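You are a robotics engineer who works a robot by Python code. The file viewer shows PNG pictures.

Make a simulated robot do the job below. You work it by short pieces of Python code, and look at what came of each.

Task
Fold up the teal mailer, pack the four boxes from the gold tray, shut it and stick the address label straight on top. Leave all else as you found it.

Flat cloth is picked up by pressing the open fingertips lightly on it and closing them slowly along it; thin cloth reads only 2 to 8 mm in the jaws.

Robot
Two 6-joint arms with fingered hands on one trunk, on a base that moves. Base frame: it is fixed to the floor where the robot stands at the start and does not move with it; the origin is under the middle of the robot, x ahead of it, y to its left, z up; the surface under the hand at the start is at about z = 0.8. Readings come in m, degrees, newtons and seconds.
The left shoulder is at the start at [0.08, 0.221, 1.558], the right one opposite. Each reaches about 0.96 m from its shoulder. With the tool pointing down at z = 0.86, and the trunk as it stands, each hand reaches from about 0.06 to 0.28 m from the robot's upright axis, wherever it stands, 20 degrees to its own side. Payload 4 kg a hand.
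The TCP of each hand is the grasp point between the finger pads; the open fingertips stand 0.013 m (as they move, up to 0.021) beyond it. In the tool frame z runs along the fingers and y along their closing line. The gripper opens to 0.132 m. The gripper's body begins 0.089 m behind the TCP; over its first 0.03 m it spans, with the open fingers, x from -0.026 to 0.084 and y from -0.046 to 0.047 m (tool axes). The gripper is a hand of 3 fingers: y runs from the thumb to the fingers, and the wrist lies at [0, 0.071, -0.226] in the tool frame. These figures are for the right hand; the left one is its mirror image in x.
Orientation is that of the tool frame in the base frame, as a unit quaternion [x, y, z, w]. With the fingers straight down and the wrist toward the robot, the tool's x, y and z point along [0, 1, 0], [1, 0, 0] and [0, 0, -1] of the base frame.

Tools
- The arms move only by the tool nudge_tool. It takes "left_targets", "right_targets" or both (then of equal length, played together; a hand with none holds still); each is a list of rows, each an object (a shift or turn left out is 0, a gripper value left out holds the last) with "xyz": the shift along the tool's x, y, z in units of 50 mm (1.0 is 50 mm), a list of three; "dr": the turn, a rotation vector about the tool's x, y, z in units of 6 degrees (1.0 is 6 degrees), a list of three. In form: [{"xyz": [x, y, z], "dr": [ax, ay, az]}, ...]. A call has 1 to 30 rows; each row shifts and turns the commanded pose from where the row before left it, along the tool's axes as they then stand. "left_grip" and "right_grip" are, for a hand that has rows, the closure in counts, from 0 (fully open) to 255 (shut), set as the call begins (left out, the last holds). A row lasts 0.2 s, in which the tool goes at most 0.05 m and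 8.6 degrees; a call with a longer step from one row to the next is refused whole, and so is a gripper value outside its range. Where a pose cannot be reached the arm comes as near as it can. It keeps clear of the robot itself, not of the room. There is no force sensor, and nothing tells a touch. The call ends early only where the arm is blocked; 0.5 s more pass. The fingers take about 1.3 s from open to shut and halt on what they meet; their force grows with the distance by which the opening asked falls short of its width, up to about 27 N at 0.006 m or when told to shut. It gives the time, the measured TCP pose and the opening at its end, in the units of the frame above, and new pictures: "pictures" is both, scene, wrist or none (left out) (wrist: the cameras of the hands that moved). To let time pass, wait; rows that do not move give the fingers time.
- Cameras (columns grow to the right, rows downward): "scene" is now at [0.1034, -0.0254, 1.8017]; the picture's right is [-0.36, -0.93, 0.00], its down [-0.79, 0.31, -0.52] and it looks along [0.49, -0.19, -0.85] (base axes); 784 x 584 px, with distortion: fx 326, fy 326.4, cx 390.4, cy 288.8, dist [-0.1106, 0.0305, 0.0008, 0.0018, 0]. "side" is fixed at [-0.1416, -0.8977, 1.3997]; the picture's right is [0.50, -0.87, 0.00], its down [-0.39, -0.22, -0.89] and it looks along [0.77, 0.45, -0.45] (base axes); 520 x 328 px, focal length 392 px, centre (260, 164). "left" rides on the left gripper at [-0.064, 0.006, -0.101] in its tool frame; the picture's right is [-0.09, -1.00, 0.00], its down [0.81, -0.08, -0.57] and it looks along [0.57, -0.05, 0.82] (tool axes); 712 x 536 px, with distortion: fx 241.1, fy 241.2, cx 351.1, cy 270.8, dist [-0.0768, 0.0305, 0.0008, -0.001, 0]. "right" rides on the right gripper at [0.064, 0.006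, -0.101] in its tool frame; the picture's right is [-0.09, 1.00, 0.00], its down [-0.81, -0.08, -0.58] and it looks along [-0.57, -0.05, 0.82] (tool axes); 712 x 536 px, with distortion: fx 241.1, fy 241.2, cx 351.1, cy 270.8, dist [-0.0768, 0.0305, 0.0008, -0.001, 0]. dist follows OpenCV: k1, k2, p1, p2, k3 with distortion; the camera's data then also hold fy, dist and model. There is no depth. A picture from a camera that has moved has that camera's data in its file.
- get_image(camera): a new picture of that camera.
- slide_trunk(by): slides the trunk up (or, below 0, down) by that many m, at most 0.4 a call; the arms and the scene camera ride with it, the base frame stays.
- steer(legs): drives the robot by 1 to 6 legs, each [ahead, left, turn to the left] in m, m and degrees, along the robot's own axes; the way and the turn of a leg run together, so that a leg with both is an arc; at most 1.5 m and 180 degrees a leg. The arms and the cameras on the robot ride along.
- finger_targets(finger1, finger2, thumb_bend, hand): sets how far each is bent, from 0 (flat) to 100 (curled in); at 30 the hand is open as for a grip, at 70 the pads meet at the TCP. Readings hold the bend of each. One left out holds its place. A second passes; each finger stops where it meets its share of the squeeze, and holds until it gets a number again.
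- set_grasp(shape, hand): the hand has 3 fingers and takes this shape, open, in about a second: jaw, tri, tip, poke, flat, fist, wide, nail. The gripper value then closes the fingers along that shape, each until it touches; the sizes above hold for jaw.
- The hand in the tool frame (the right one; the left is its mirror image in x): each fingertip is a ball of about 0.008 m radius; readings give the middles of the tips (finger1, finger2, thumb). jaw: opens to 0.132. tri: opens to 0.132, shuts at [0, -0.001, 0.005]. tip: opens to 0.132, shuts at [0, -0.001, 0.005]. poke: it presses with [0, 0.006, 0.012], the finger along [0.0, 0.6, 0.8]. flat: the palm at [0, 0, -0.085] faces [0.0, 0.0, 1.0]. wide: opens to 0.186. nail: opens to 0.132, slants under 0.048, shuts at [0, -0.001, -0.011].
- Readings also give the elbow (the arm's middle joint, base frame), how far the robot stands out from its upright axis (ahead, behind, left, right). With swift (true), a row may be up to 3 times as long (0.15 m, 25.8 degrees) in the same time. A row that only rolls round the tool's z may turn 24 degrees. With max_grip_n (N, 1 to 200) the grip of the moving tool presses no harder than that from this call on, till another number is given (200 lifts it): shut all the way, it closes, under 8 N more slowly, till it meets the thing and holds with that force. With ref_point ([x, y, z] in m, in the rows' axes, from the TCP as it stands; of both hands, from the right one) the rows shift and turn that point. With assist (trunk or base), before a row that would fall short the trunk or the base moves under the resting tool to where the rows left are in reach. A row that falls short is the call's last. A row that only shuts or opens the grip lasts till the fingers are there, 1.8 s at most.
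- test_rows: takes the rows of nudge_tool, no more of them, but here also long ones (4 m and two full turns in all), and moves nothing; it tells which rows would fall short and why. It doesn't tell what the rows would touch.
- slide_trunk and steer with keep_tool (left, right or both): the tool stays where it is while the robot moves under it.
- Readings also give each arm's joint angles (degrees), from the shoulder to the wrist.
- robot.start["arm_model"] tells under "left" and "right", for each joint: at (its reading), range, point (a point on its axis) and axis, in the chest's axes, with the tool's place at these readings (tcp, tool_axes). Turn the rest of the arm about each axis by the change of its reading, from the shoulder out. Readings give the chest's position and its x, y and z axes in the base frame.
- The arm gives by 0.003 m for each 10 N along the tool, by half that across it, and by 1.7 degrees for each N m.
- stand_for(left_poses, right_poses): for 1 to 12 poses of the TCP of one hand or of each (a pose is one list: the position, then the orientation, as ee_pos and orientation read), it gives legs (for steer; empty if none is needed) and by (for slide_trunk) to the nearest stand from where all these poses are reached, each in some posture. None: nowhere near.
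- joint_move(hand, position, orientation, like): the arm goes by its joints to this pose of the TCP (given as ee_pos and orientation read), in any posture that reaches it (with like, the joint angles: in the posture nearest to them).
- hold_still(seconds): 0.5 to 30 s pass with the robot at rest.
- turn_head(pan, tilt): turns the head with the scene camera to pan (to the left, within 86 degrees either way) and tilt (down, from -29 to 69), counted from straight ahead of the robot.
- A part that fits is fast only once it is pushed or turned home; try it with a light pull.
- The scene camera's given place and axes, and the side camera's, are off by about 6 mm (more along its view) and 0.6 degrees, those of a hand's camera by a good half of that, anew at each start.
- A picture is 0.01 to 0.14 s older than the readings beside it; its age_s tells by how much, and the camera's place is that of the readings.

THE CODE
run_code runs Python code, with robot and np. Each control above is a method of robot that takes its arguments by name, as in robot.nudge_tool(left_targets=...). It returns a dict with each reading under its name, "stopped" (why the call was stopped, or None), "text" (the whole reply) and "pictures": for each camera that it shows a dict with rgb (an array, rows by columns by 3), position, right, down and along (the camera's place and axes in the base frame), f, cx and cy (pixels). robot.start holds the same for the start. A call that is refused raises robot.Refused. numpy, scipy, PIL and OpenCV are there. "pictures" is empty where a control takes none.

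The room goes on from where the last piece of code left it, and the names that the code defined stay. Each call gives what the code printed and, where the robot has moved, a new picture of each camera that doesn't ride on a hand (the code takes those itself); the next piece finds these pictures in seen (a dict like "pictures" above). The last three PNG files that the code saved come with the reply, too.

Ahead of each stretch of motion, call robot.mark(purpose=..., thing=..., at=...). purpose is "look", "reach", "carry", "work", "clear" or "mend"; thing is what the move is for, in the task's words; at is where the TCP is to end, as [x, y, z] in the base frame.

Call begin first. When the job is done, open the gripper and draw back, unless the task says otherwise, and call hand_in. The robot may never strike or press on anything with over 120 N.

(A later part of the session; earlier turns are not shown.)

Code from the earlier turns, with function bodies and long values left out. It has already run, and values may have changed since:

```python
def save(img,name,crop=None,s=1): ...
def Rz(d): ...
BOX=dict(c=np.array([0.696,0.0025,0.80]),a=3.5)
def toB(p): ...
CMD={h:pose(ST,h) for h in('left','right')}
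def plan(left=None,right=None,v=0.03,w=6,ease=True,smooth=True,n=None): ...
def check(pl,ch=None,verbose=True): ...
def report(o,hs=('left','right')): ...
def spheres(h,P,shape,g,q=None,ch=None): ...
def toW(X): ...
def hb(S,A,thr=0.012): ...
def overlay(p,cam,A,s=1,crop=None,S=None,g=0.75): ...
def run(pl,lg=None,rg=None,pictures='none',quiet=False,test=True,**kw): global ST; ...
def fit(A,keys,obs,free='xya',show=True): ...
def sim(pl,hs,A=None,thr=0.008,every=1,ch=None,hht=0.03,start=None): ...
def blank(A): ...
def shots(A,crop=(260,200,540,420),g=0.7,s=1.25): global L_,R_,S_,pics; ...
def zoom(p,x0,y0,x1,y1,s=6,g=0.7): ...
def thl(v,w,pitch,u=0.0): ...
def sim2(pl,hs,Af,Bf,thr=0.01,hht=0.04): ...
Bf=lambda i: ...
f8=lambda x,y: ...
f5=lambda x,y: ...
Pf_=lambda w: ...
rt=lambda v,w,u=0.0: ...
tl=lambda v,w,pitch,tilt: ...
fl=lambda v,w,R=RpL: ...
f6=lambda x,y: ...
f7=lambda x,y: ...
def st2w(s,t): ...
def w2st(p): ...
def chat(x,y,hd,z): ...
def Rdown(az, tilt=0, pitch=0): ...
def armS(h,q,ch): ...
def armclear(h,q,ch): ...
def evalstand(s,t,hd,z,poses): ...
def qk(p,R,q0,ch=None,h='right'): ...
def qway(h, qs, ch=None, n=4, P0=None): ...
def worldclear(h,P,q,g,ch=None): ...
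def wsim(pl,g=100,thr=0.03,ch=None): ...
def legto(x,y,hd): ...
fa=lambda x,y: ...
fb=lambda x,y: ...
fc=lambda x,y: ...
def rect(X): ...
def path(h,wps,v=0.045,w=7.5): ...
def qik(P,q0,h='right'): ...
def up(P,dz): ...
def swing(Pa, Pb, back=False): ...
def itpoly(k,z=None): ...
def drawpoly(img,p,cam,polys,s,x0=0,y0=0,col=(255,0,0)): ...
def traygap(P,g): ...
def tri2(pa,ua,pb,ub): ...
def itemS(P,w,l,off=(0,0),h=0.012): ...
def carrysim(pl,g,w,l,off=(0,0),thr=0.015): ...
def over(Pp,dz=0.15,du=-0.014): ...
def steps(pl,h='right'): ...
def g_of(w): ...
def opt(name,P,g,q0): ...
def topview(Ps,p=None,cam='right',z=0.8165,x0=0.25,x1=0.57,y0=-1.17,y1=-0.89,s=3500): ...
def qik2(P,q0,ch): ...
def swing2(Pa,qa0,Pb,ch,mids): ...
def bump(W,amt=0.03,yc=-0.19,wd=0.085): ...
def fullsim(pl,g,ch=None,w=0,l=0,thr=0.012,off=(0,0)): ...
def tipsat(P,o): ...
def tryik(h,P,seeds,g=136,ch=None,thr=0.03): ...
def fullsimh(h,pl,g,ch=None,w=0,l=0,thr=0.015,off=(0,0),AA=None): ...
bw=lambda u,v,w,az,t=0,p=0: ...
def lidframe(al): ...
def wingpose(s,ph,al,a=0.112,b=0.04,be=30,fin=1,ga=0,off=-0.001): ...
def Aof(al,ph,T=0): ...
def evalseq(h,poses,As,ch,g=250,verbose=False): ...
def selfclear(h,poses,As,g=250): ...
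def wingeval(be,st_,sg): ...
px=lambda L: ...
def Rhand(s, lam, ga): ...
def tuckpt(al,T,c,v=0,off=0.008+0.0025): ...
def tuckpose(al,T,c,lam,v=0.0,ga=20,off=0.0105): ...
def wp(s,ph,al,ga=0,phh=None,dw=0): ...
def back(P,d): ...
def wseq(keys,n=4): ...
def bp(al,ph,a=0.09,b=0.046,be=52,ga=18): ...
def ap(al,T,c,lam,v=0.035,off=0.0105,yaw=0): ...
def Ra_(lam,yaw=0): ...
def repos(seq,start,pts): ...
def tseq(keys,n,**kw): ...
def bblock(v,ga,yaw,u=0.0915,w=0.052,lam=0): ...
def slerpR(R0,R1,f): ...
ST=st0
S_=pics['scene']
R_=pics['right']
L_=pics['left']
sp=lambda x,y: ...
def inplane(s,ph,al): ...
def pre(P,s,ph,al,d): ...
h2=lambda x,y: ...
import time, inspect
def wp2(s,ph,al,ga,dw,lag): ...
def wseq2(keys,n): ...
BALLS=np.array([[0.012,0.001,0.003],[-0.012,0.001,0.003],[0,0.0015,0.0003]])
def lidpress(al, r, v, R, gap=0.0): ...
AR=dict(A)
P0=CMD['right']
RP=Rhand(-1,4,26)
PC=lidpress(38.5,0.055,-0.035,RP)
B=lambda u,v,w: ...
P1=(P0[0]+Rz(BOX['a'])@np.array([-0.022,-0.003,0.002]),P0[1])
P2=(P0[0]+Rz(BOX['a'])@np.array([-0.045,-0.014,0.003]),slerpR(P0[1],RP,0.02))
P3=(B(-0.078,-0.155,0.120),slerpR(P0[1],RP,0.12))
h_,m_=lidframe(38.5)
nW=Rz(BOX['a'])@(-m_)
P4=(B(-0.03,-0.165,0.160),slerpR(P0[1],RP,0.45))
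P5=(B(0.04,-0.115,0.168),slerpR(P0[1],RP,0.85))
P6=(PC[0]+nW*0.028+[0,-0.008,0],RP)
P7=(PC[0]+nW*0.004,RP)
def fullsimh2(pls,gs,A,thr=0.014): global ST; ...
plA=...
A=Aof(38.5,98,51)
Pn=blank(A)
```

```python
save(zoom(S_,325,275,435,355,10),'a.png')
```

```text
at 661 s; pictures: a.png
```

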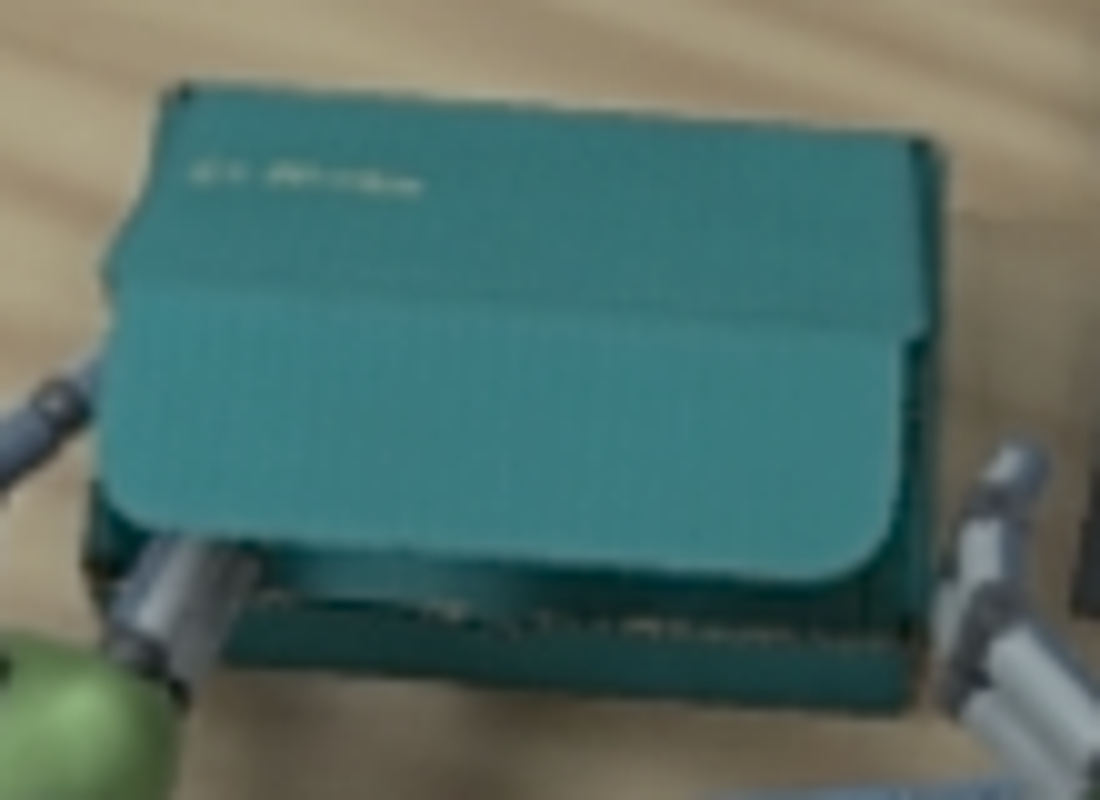

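```python
z10=lambda x,y,x0=325,y0=275:(x0+(x+0.5)/10-0.5,y0+(y+0.5)/10-0.5)
obs=[('scene',S_,('L',3),z10(188,88)),('scene',S_,('L',0),z10(912,140)),('scene',S_,('L',1),z10(926,335)),('scene',S_,('L',2),z10(105,272)),
('scene',S_,('F',0,3),z10(500,683)),('scene',S_,('F',0,3),z10(850,712)),('scene',S_,('T',2,3),z10(300,540)),('scene',S_,('T',2,3),z10(750,578)),
('right',R_,('L',2),h2(1232,391)),('right',R_,('L',3),h2(1022,245)),('right',R_,('T',2,3),h2(1200,522)),
('left',L_,('L',1),h2(45,497)),('left',L_,('L',2),h2(680,697)),('left',L_,('T',2,3),h2(200,772))]
A=fit(A,['L','T'],obs); alc=180-A['K']-A['L']; print(alc)
save(overlay(S_,'scene',A,4,(270,170,500,390)),'a.png'); save(overlay(L_,'left',A,2,g=.7),'b.png'); save(overlay(R_,'right',A,2,g=.7),'c.png')
```

```text
{'L': 55.2, 'T': 46.1} box [-0.0693 -0.1182  0.    ] -8.67 res [  1.3  -1.   -0.4  -1.2  -0.6   0.8  -0.7   1.   -0.1  -0.4   0.7   0.4
   2.4   0.8 -11.8   1.7   0.4   0.7   1.1  -0.9  -0.5  -0.6]
37.84965637587886
at 661 s; pictures: a.png, b.png, c.png
```

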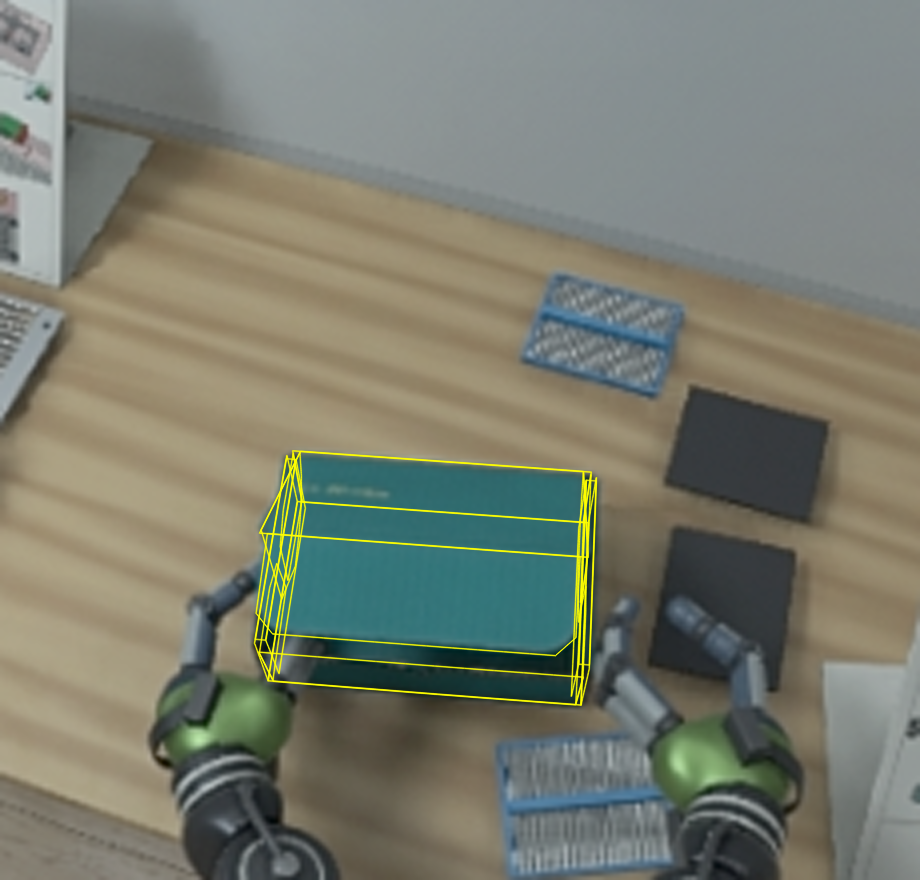

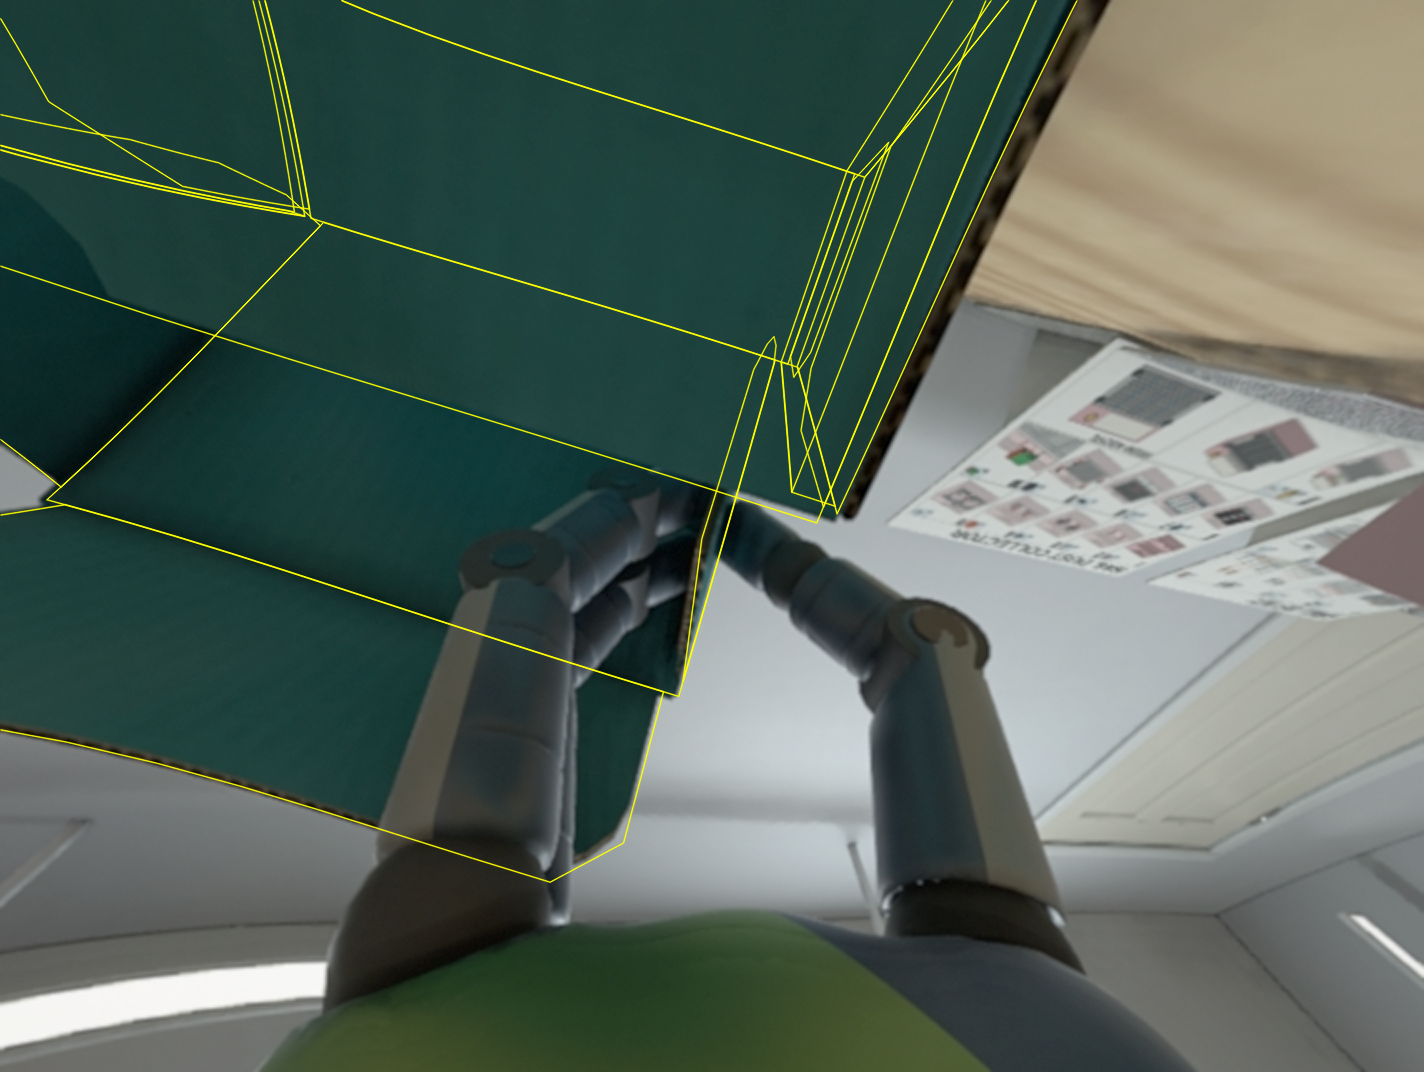

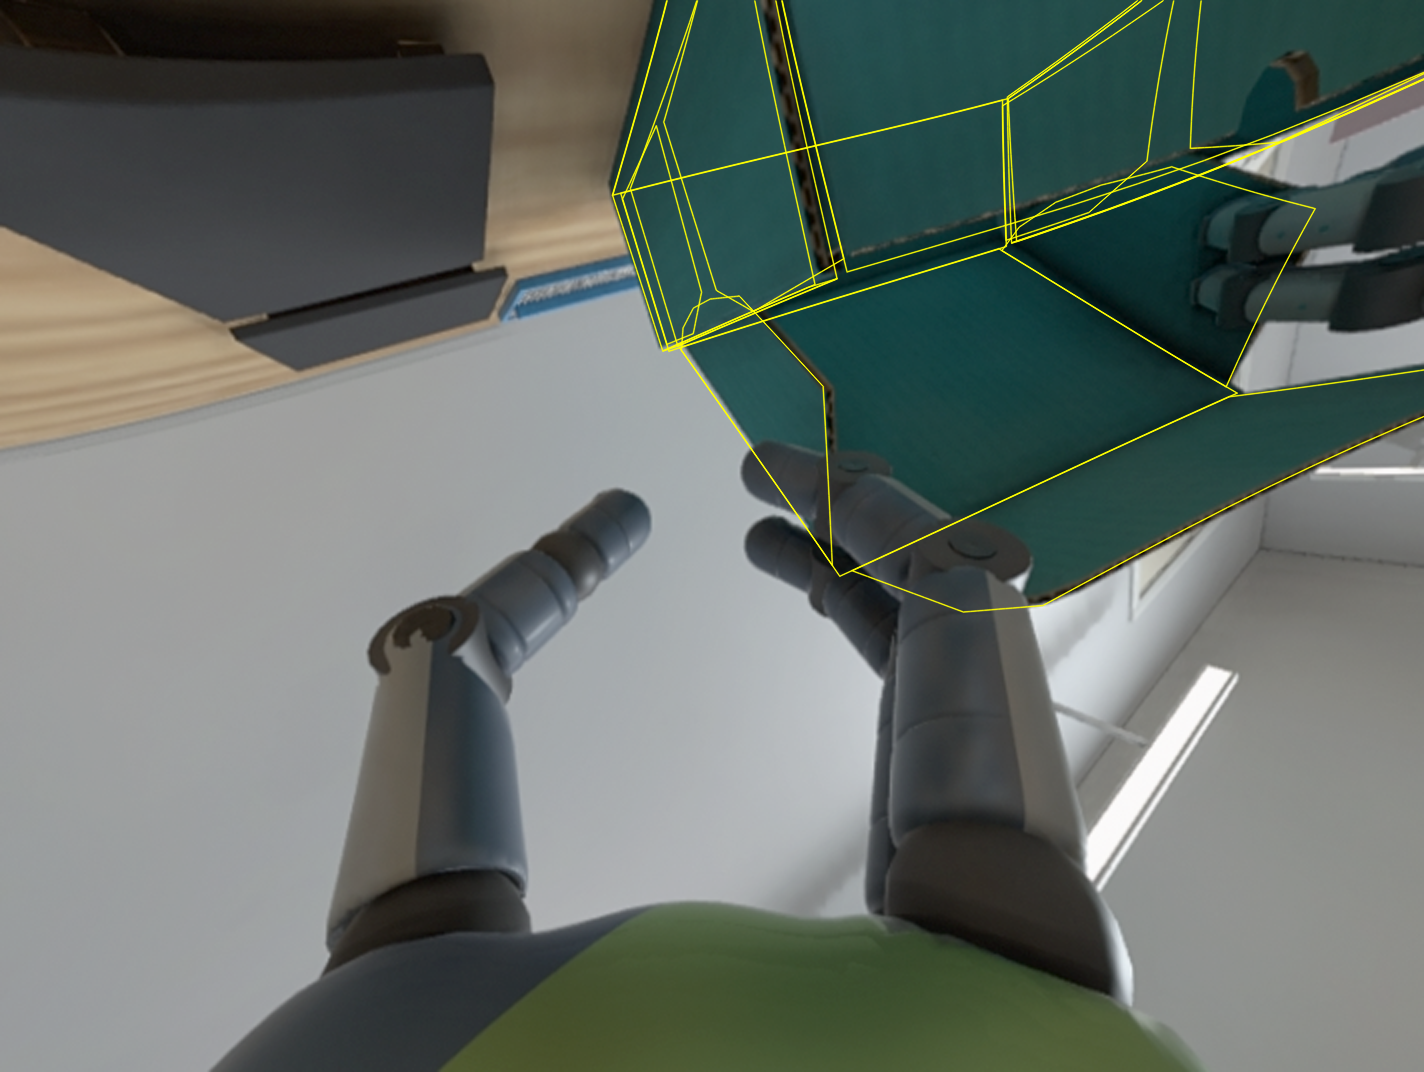

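```python
print(BOX)
RP=Rhand(-1,3,22); RL,VL=0.055,-0.008
PC=lidpress(alc,RL,VL,RP)
h_,m_=lidframe(alc); nW=Rz(BOX['a'])@(-m_)
R0=CMD['right'][1]
print(toB(CMD['right'][0]))
P4=(B(-0.025,-0.165,0.162),slerpR(R0,RP,0.38))
P5=(B(0.045,-0.105,0.172),slerpR(R0,RP,0.84))
P6=(PC[0]+nW*0.028+[0,-0.008,0],RP)
P7=(PC[0]+nW*0.008,RP)
P8=(PC[0]-nW*0.0005,RP)
pa=plan(right=[P4,P5,P6,P7],v=0.03,w=7)
plB={'right':pa['right']+[((P7[0]+P8[0])/2,RP),P8]}
sim(plB,{'left':('jaw',255,255),'right':('jaw',208,255)},A,thr=0.02)
```

```text
{'c': array([ 0.63922393, -0.12251569,  0.80374601]), 'a': np.float64(-4.974449973843777)}
[-0.05759235 -0.15678814  0.12      ]
right rows 17 min margin 10 max err 0.0001 max joint step 14 end q [ -24.   24.    0.   73.  -18. -102.  -64.]
14  R{L: (12, f12)}
15  R{L: (7, f12)}
16  R{L: (3, f12)}
at 661 s; pictures: none, as the robot has not moved
```

```python
RP=Rhand(-1,8,22); PC=lidpress(alc,RL,VL,RP)
P4=(B(-0.025,-0.165,0.162),slerpR(R0,RP,0.38)); P5=(B(0.045,-0.105,0.172),slerpR(R0,RP,0.84))
P6=(PC[0]+nW*0.028+[0,-0.008,0],RP); P7=(PC[0]+nW*0.008,RP); P8=(PC[0]-nW*0.0005,RP)
pa=plan(right=[P4,P5,P6,P7],v=0.03,w=7)
plB={'right':pa['right']+[((P7[0]+P8[0])/2,RP),P8]}
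sim(plB,{'left':('jaw',255,255),'right':('jaw',208,255)},A,thr=0.02)
Q=check(plB,verbose=False)
S=spheres('right',P8,'jaw',255,Q['right'][-1]); m=np.array([n=='cam' for n in S[2]])
camc=hb((S[0][m],S[1][m],['cam']*m.sum()),A,0.04); print(camc)
if min([x[0] for x in camc.values()]+[99])>=14:
    robot.mark(purpose='reach',thing='teal mailer lid',at=[float(x) for x in P8[0]])
    run(plB,rg=255); shots(A,crop=(270,170,500,390))
```

```text
right rows 16 min margin 13 max err 0.0001 max joint step 14 end q [ -25.   20.    0.   77.  -20. -100.  -63.]
13  R{L: (12, f12)}
14  R{L: (7, f12)}
15  R{L: (3, f12)}
{'L': (31, 'cam'), 'T': (31, 'cam')}
right box [ 0.0565 -0.0091  0.1185] err mm [ 1.1  0.9 -1. ] deg 0.3 w 0.0 bend [73.0, 73.0, 73.0]
at 664 s; pictures: scene, side, a.png, b.png, c.png
```

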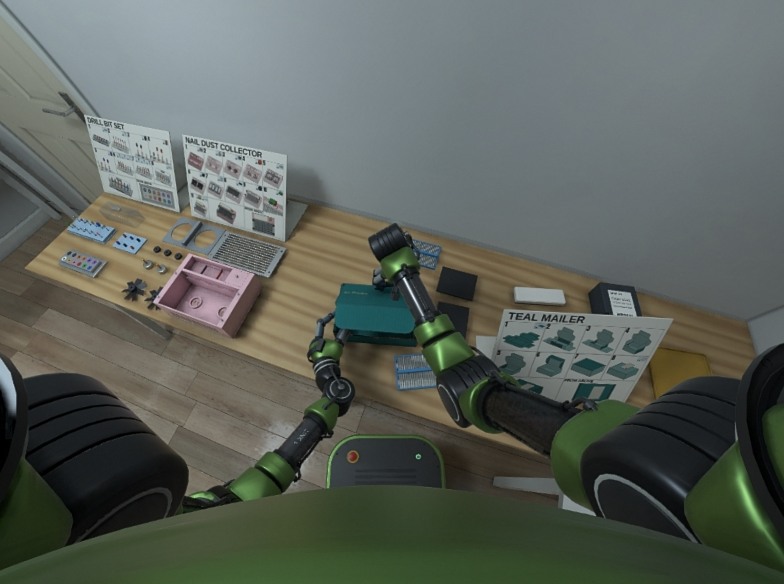

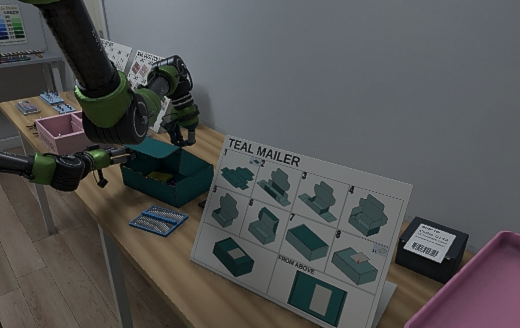

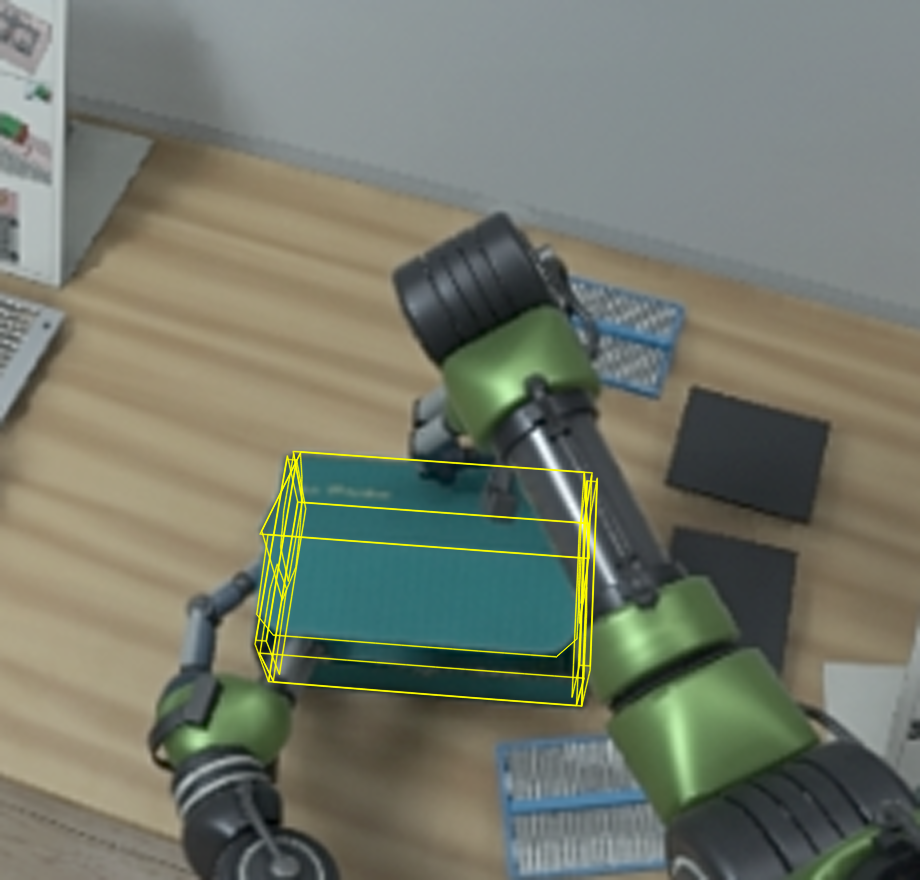

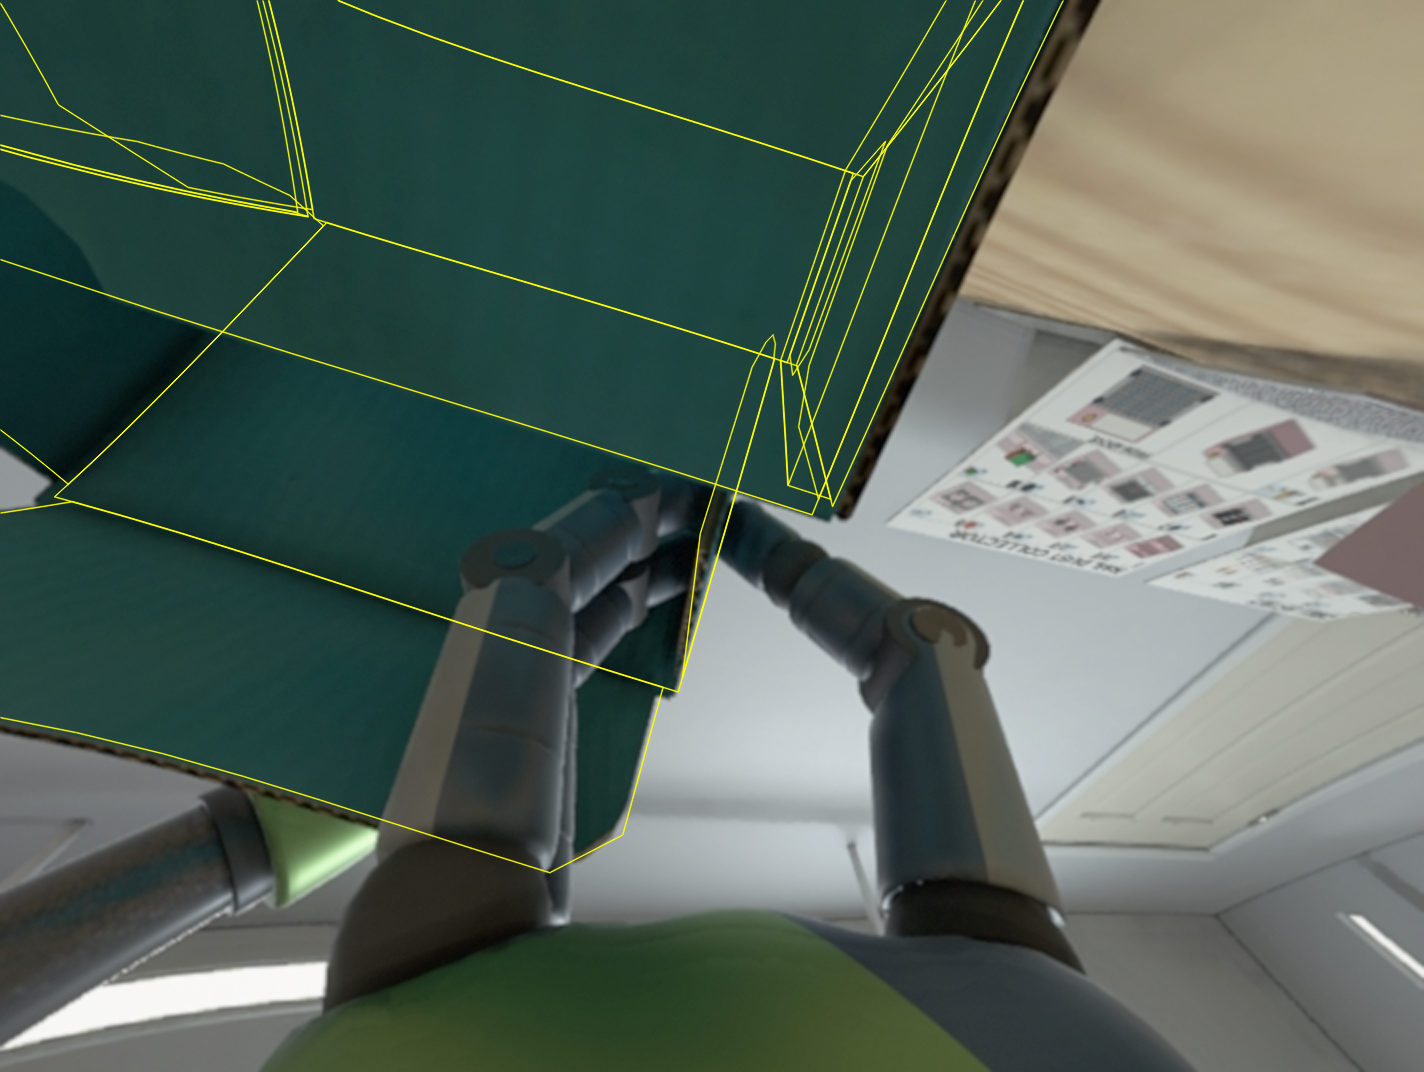

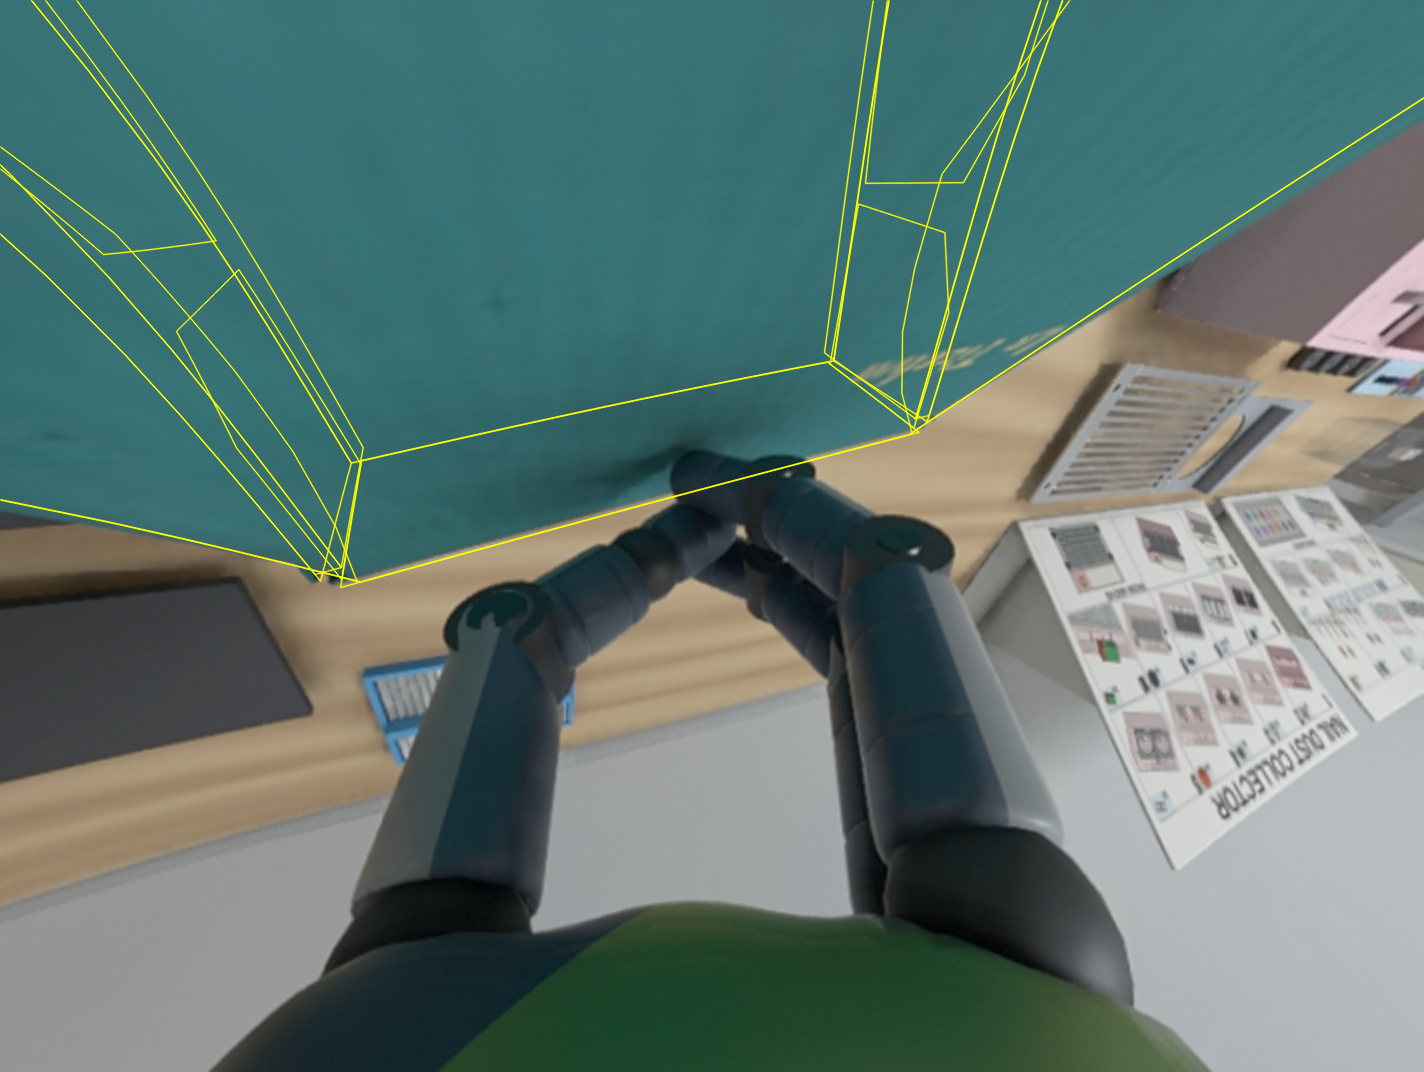

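```python
obs=[('left',L_,('L',1),h2(38,497)),('left',L_,('L',2),h2(678,699)),('left',L_,('T',2,3),h2(200,774))]
BOX['a']-=0.3; BOX['c']=BOX['c']+np.array([-0.0006,-0.0002,0])
def tp(al,T,c,lam,gap=0,v=0.015,ga=15):
    R=Rhand(1,lam,ga); o=BALLS@R.T; i=np.argmin(o[:,2])
    return (toW(tuckpt(al,T,c,v,0.011+gap))-o[i],R)
P0=CMD['left']; print(toB(P0[0]))
RT=tp(38,46,0.05,70)[1]
D=lambda u,v,w:Rz(BOX['a'])@np.array([u,v,w])
Q1=(P0[0]+D(-0.022,0.003,0.002),P0[1])
Q2=(P0[0]+D(-0.045,0.016,0.003),P0[1])
Q3=(B(-0.082,0.155,0.125),slerpR(P0[1],RT,0.15))
Q4=(B(-0.085,0.165,0.170),slerpR(P0[1],RT,0.5))
Q5=(B(-0.088,0.11,0.205),slerpR(P0[1],RT,0.85))
Q6=tp(38,46,0.05,70,0.018,v=0.035); Q7=tp(38,46,0.05,70,0.004)
print(toB(Q6[0]),toB(Q7[0]))
AL=dict(A); AL['Wl']=90
plA,plB=fullsimh2([lambda:plan(left=[Q1,Q2,Q3],v=0.014,w=4,ease=False),lambda:plan(left=[Q4,Q5,Q6,Q7],v=0.028,w=6)],[((255,208),(255,255)),((208,255),(255,255))],AL,0.018)
```

```text
[-0.03399602  0.10303961  0.10470379]
[-0.0889326   0.03674238  0.1993794 ] [-0.08698418  0.01674238  0.18551564]
left rows 7 min margin 37 max err 0.0001 max joint step 5 end q [-19. -29.   0.  96. -99. -44.  26.]
0  L{T: (14, f20), Wl: (7, th2)}
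1  L{T: (14, f20), Wl: (11, th2)}
2  L{T: (17, f21), Wl: (18, f12)}
3  L{T: (18, f21)}
4  L{T: (16, f21)}
5  L{T: (15, f21)}
left rows 9 min margin 28 max err 0.0001 max joint step 11 end q [-51. -25.   0. 112. -72. -73. -11.]
8  L{T: (7, f12)}
at 664 s; pictures: none, as the robot has not moved
```

```python
robot.mark(purpose='reach',thing='teal mailer tuck flap',at=[float(x) for x in Q7[0]])
run(plA,lg=208)
A['Wl']=90; shots(A,crop=(270,170,500,390)); report(ST,['right'])
```

```text
left box [-0.082   0.1553  0.1265] err mm [0.  0.3 1.5] deg 0.3 w 0.0255 bend [63.0, 63.0, 62.0]
right box [ 0.0572 -0.0086  0.1185] err mm [ 1.2  0.9 -1. ] deg 0.2 w 0.0 bend [73.0, 73.0, 73.0]
at 666 s; pictures: scene, side, a.png, b.png, c.png
```

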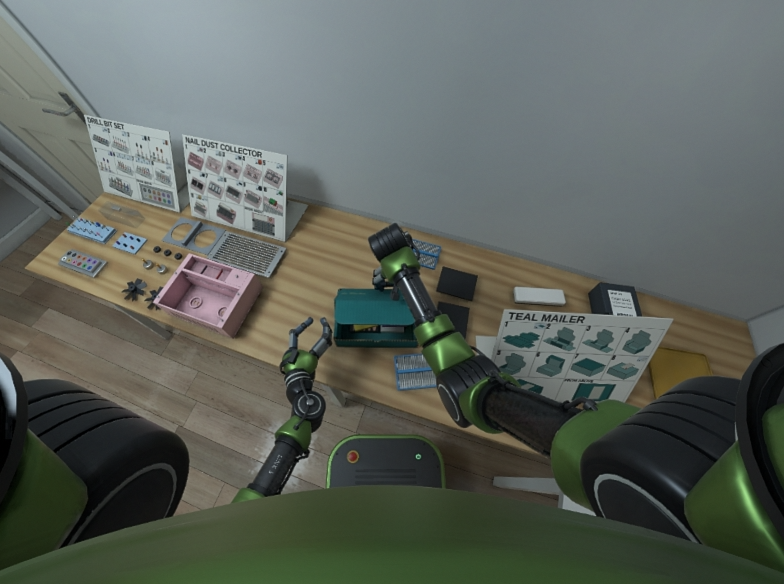

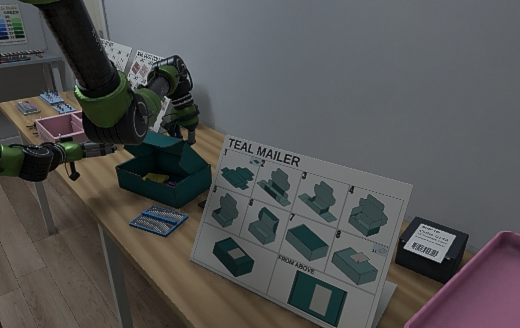

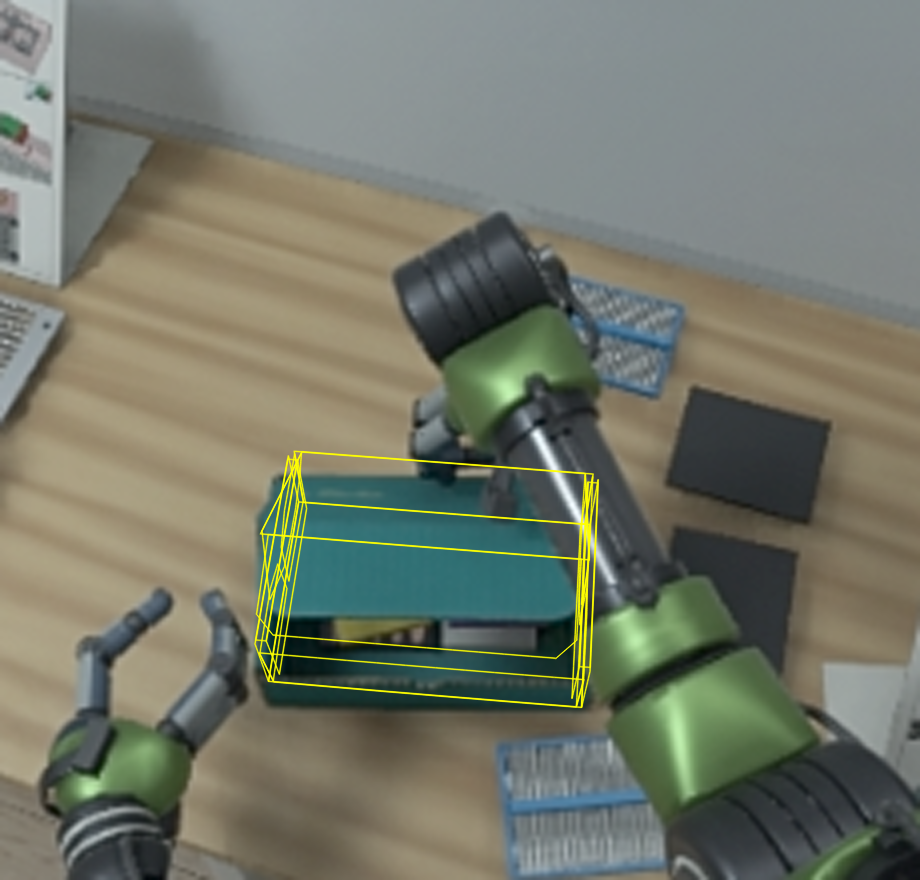

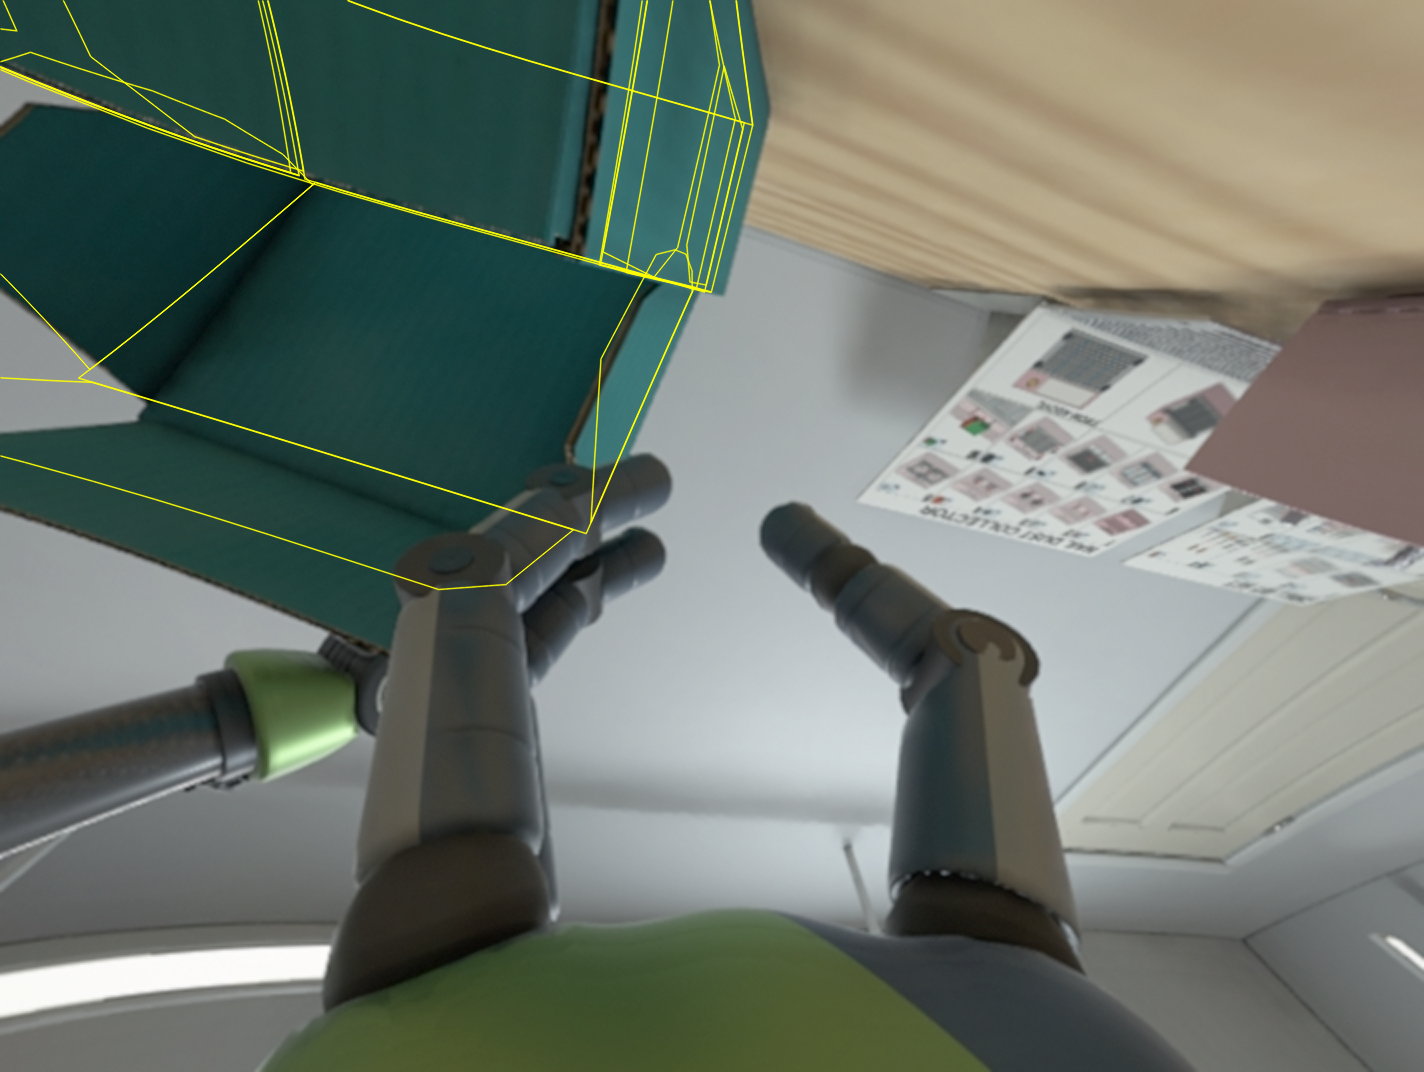

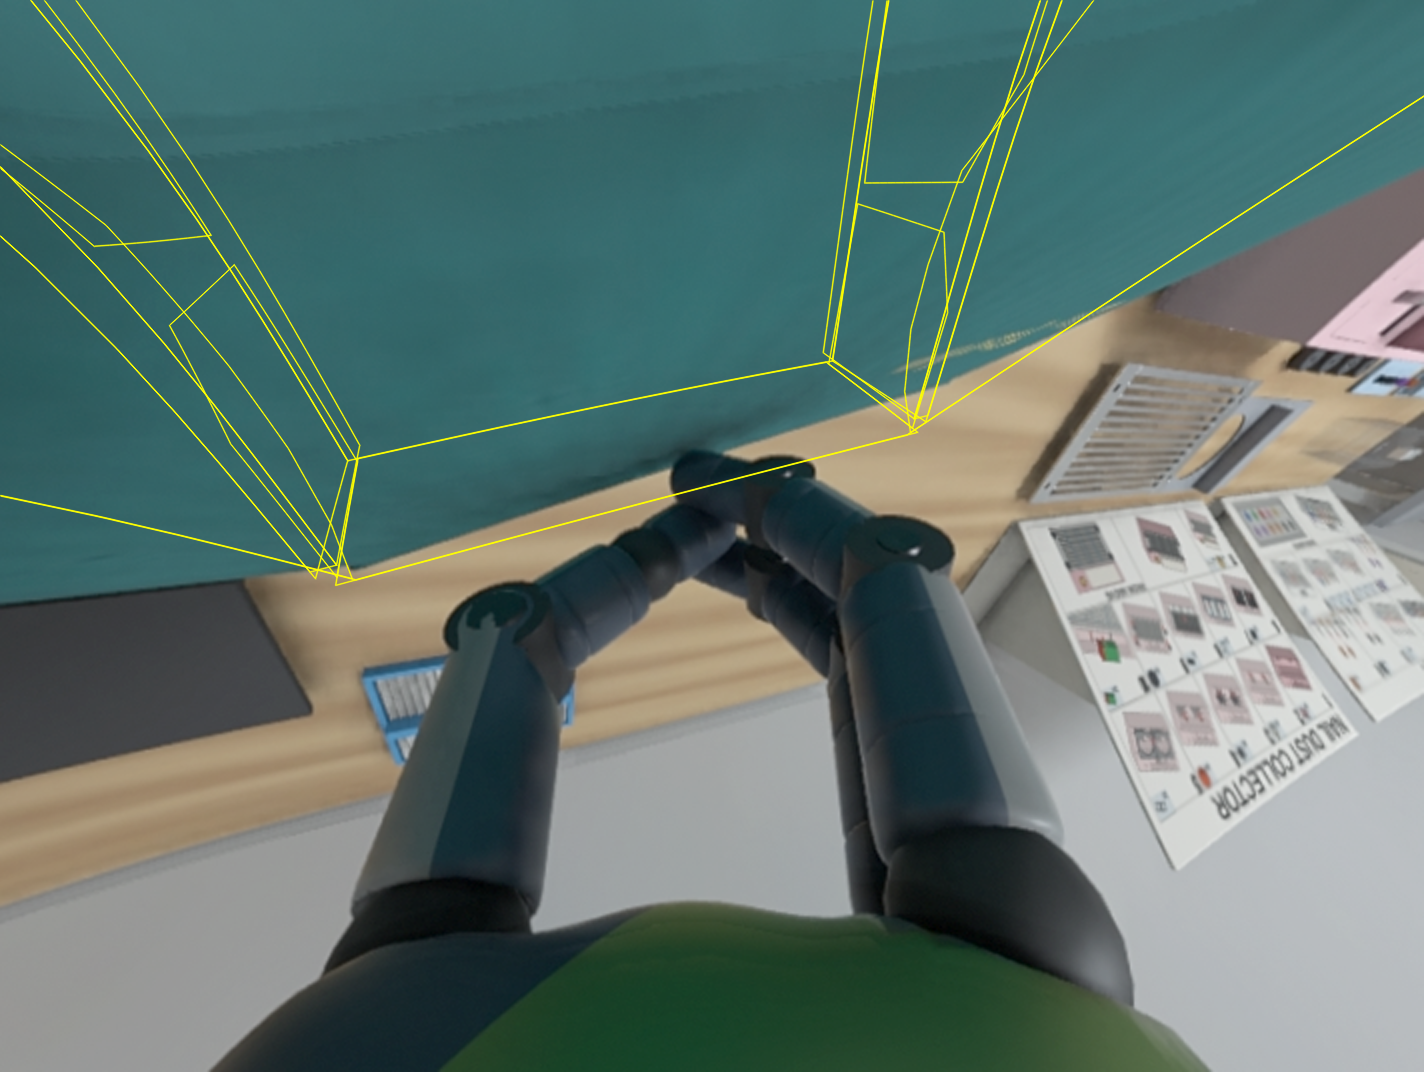

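```python
save(zoom(S_,325,275,435,355,10),'a.png'); save(zoom(seen['side'],100,110,230,220,8),'b.png')
obs=[('scene',S_,('F',0,3),(270+300/4,170+708/4)),('scene',S_,('F',0,3),(270+560/4,170+709/4)),('scene',S_,('L',3),(270+282/4,170+477/4)),('scene',S_,('L',0,3),(270+400/4,170+478/4)),
('scene',S_,('T',2,3),(270+320/4,170+615/4)),('scene',S_,('T',2,3),(270+530/4,170+618/4)),
('left',L_,('L',1),h2(138,417)),('left',L_,('T',2,3),h2(200,572)),('left',L_,('Sl',2),h2(722,294)),('left',L_,('Sl',3),h2(768,108)),('left',L_,('L',2,3),h2(660,385)),
('right',R_,('L',0),h2(355,569)),('right',R_,('L',0,1),h2(100,594))]
A=fit(A,['L','T'],obs); alc=180-A['K']-A['L']; print(alc,BOX)
save(overlay(L_,'left',A,2,g=.7),'c.png')
```

```text
{'L': 44.7, 'T': 50.0} box [-0.0818 -0.1173  0.    ] -4.45 res [-0.3 -0.   1.8 -1.  -1.1  0.8  0.5  1.4  0.5 -0.3 -3.5 -0.4 -3.5  1.
  2.6  7.3 -1.5 -1.1]
48.25694374264684 {'c': array([ 0.62668912, -0.12244627,  0.80374601]), 'a': np.float64(-0.7484777906507718)}
at 666 s; pictures: a.png, b.png, c.png
```

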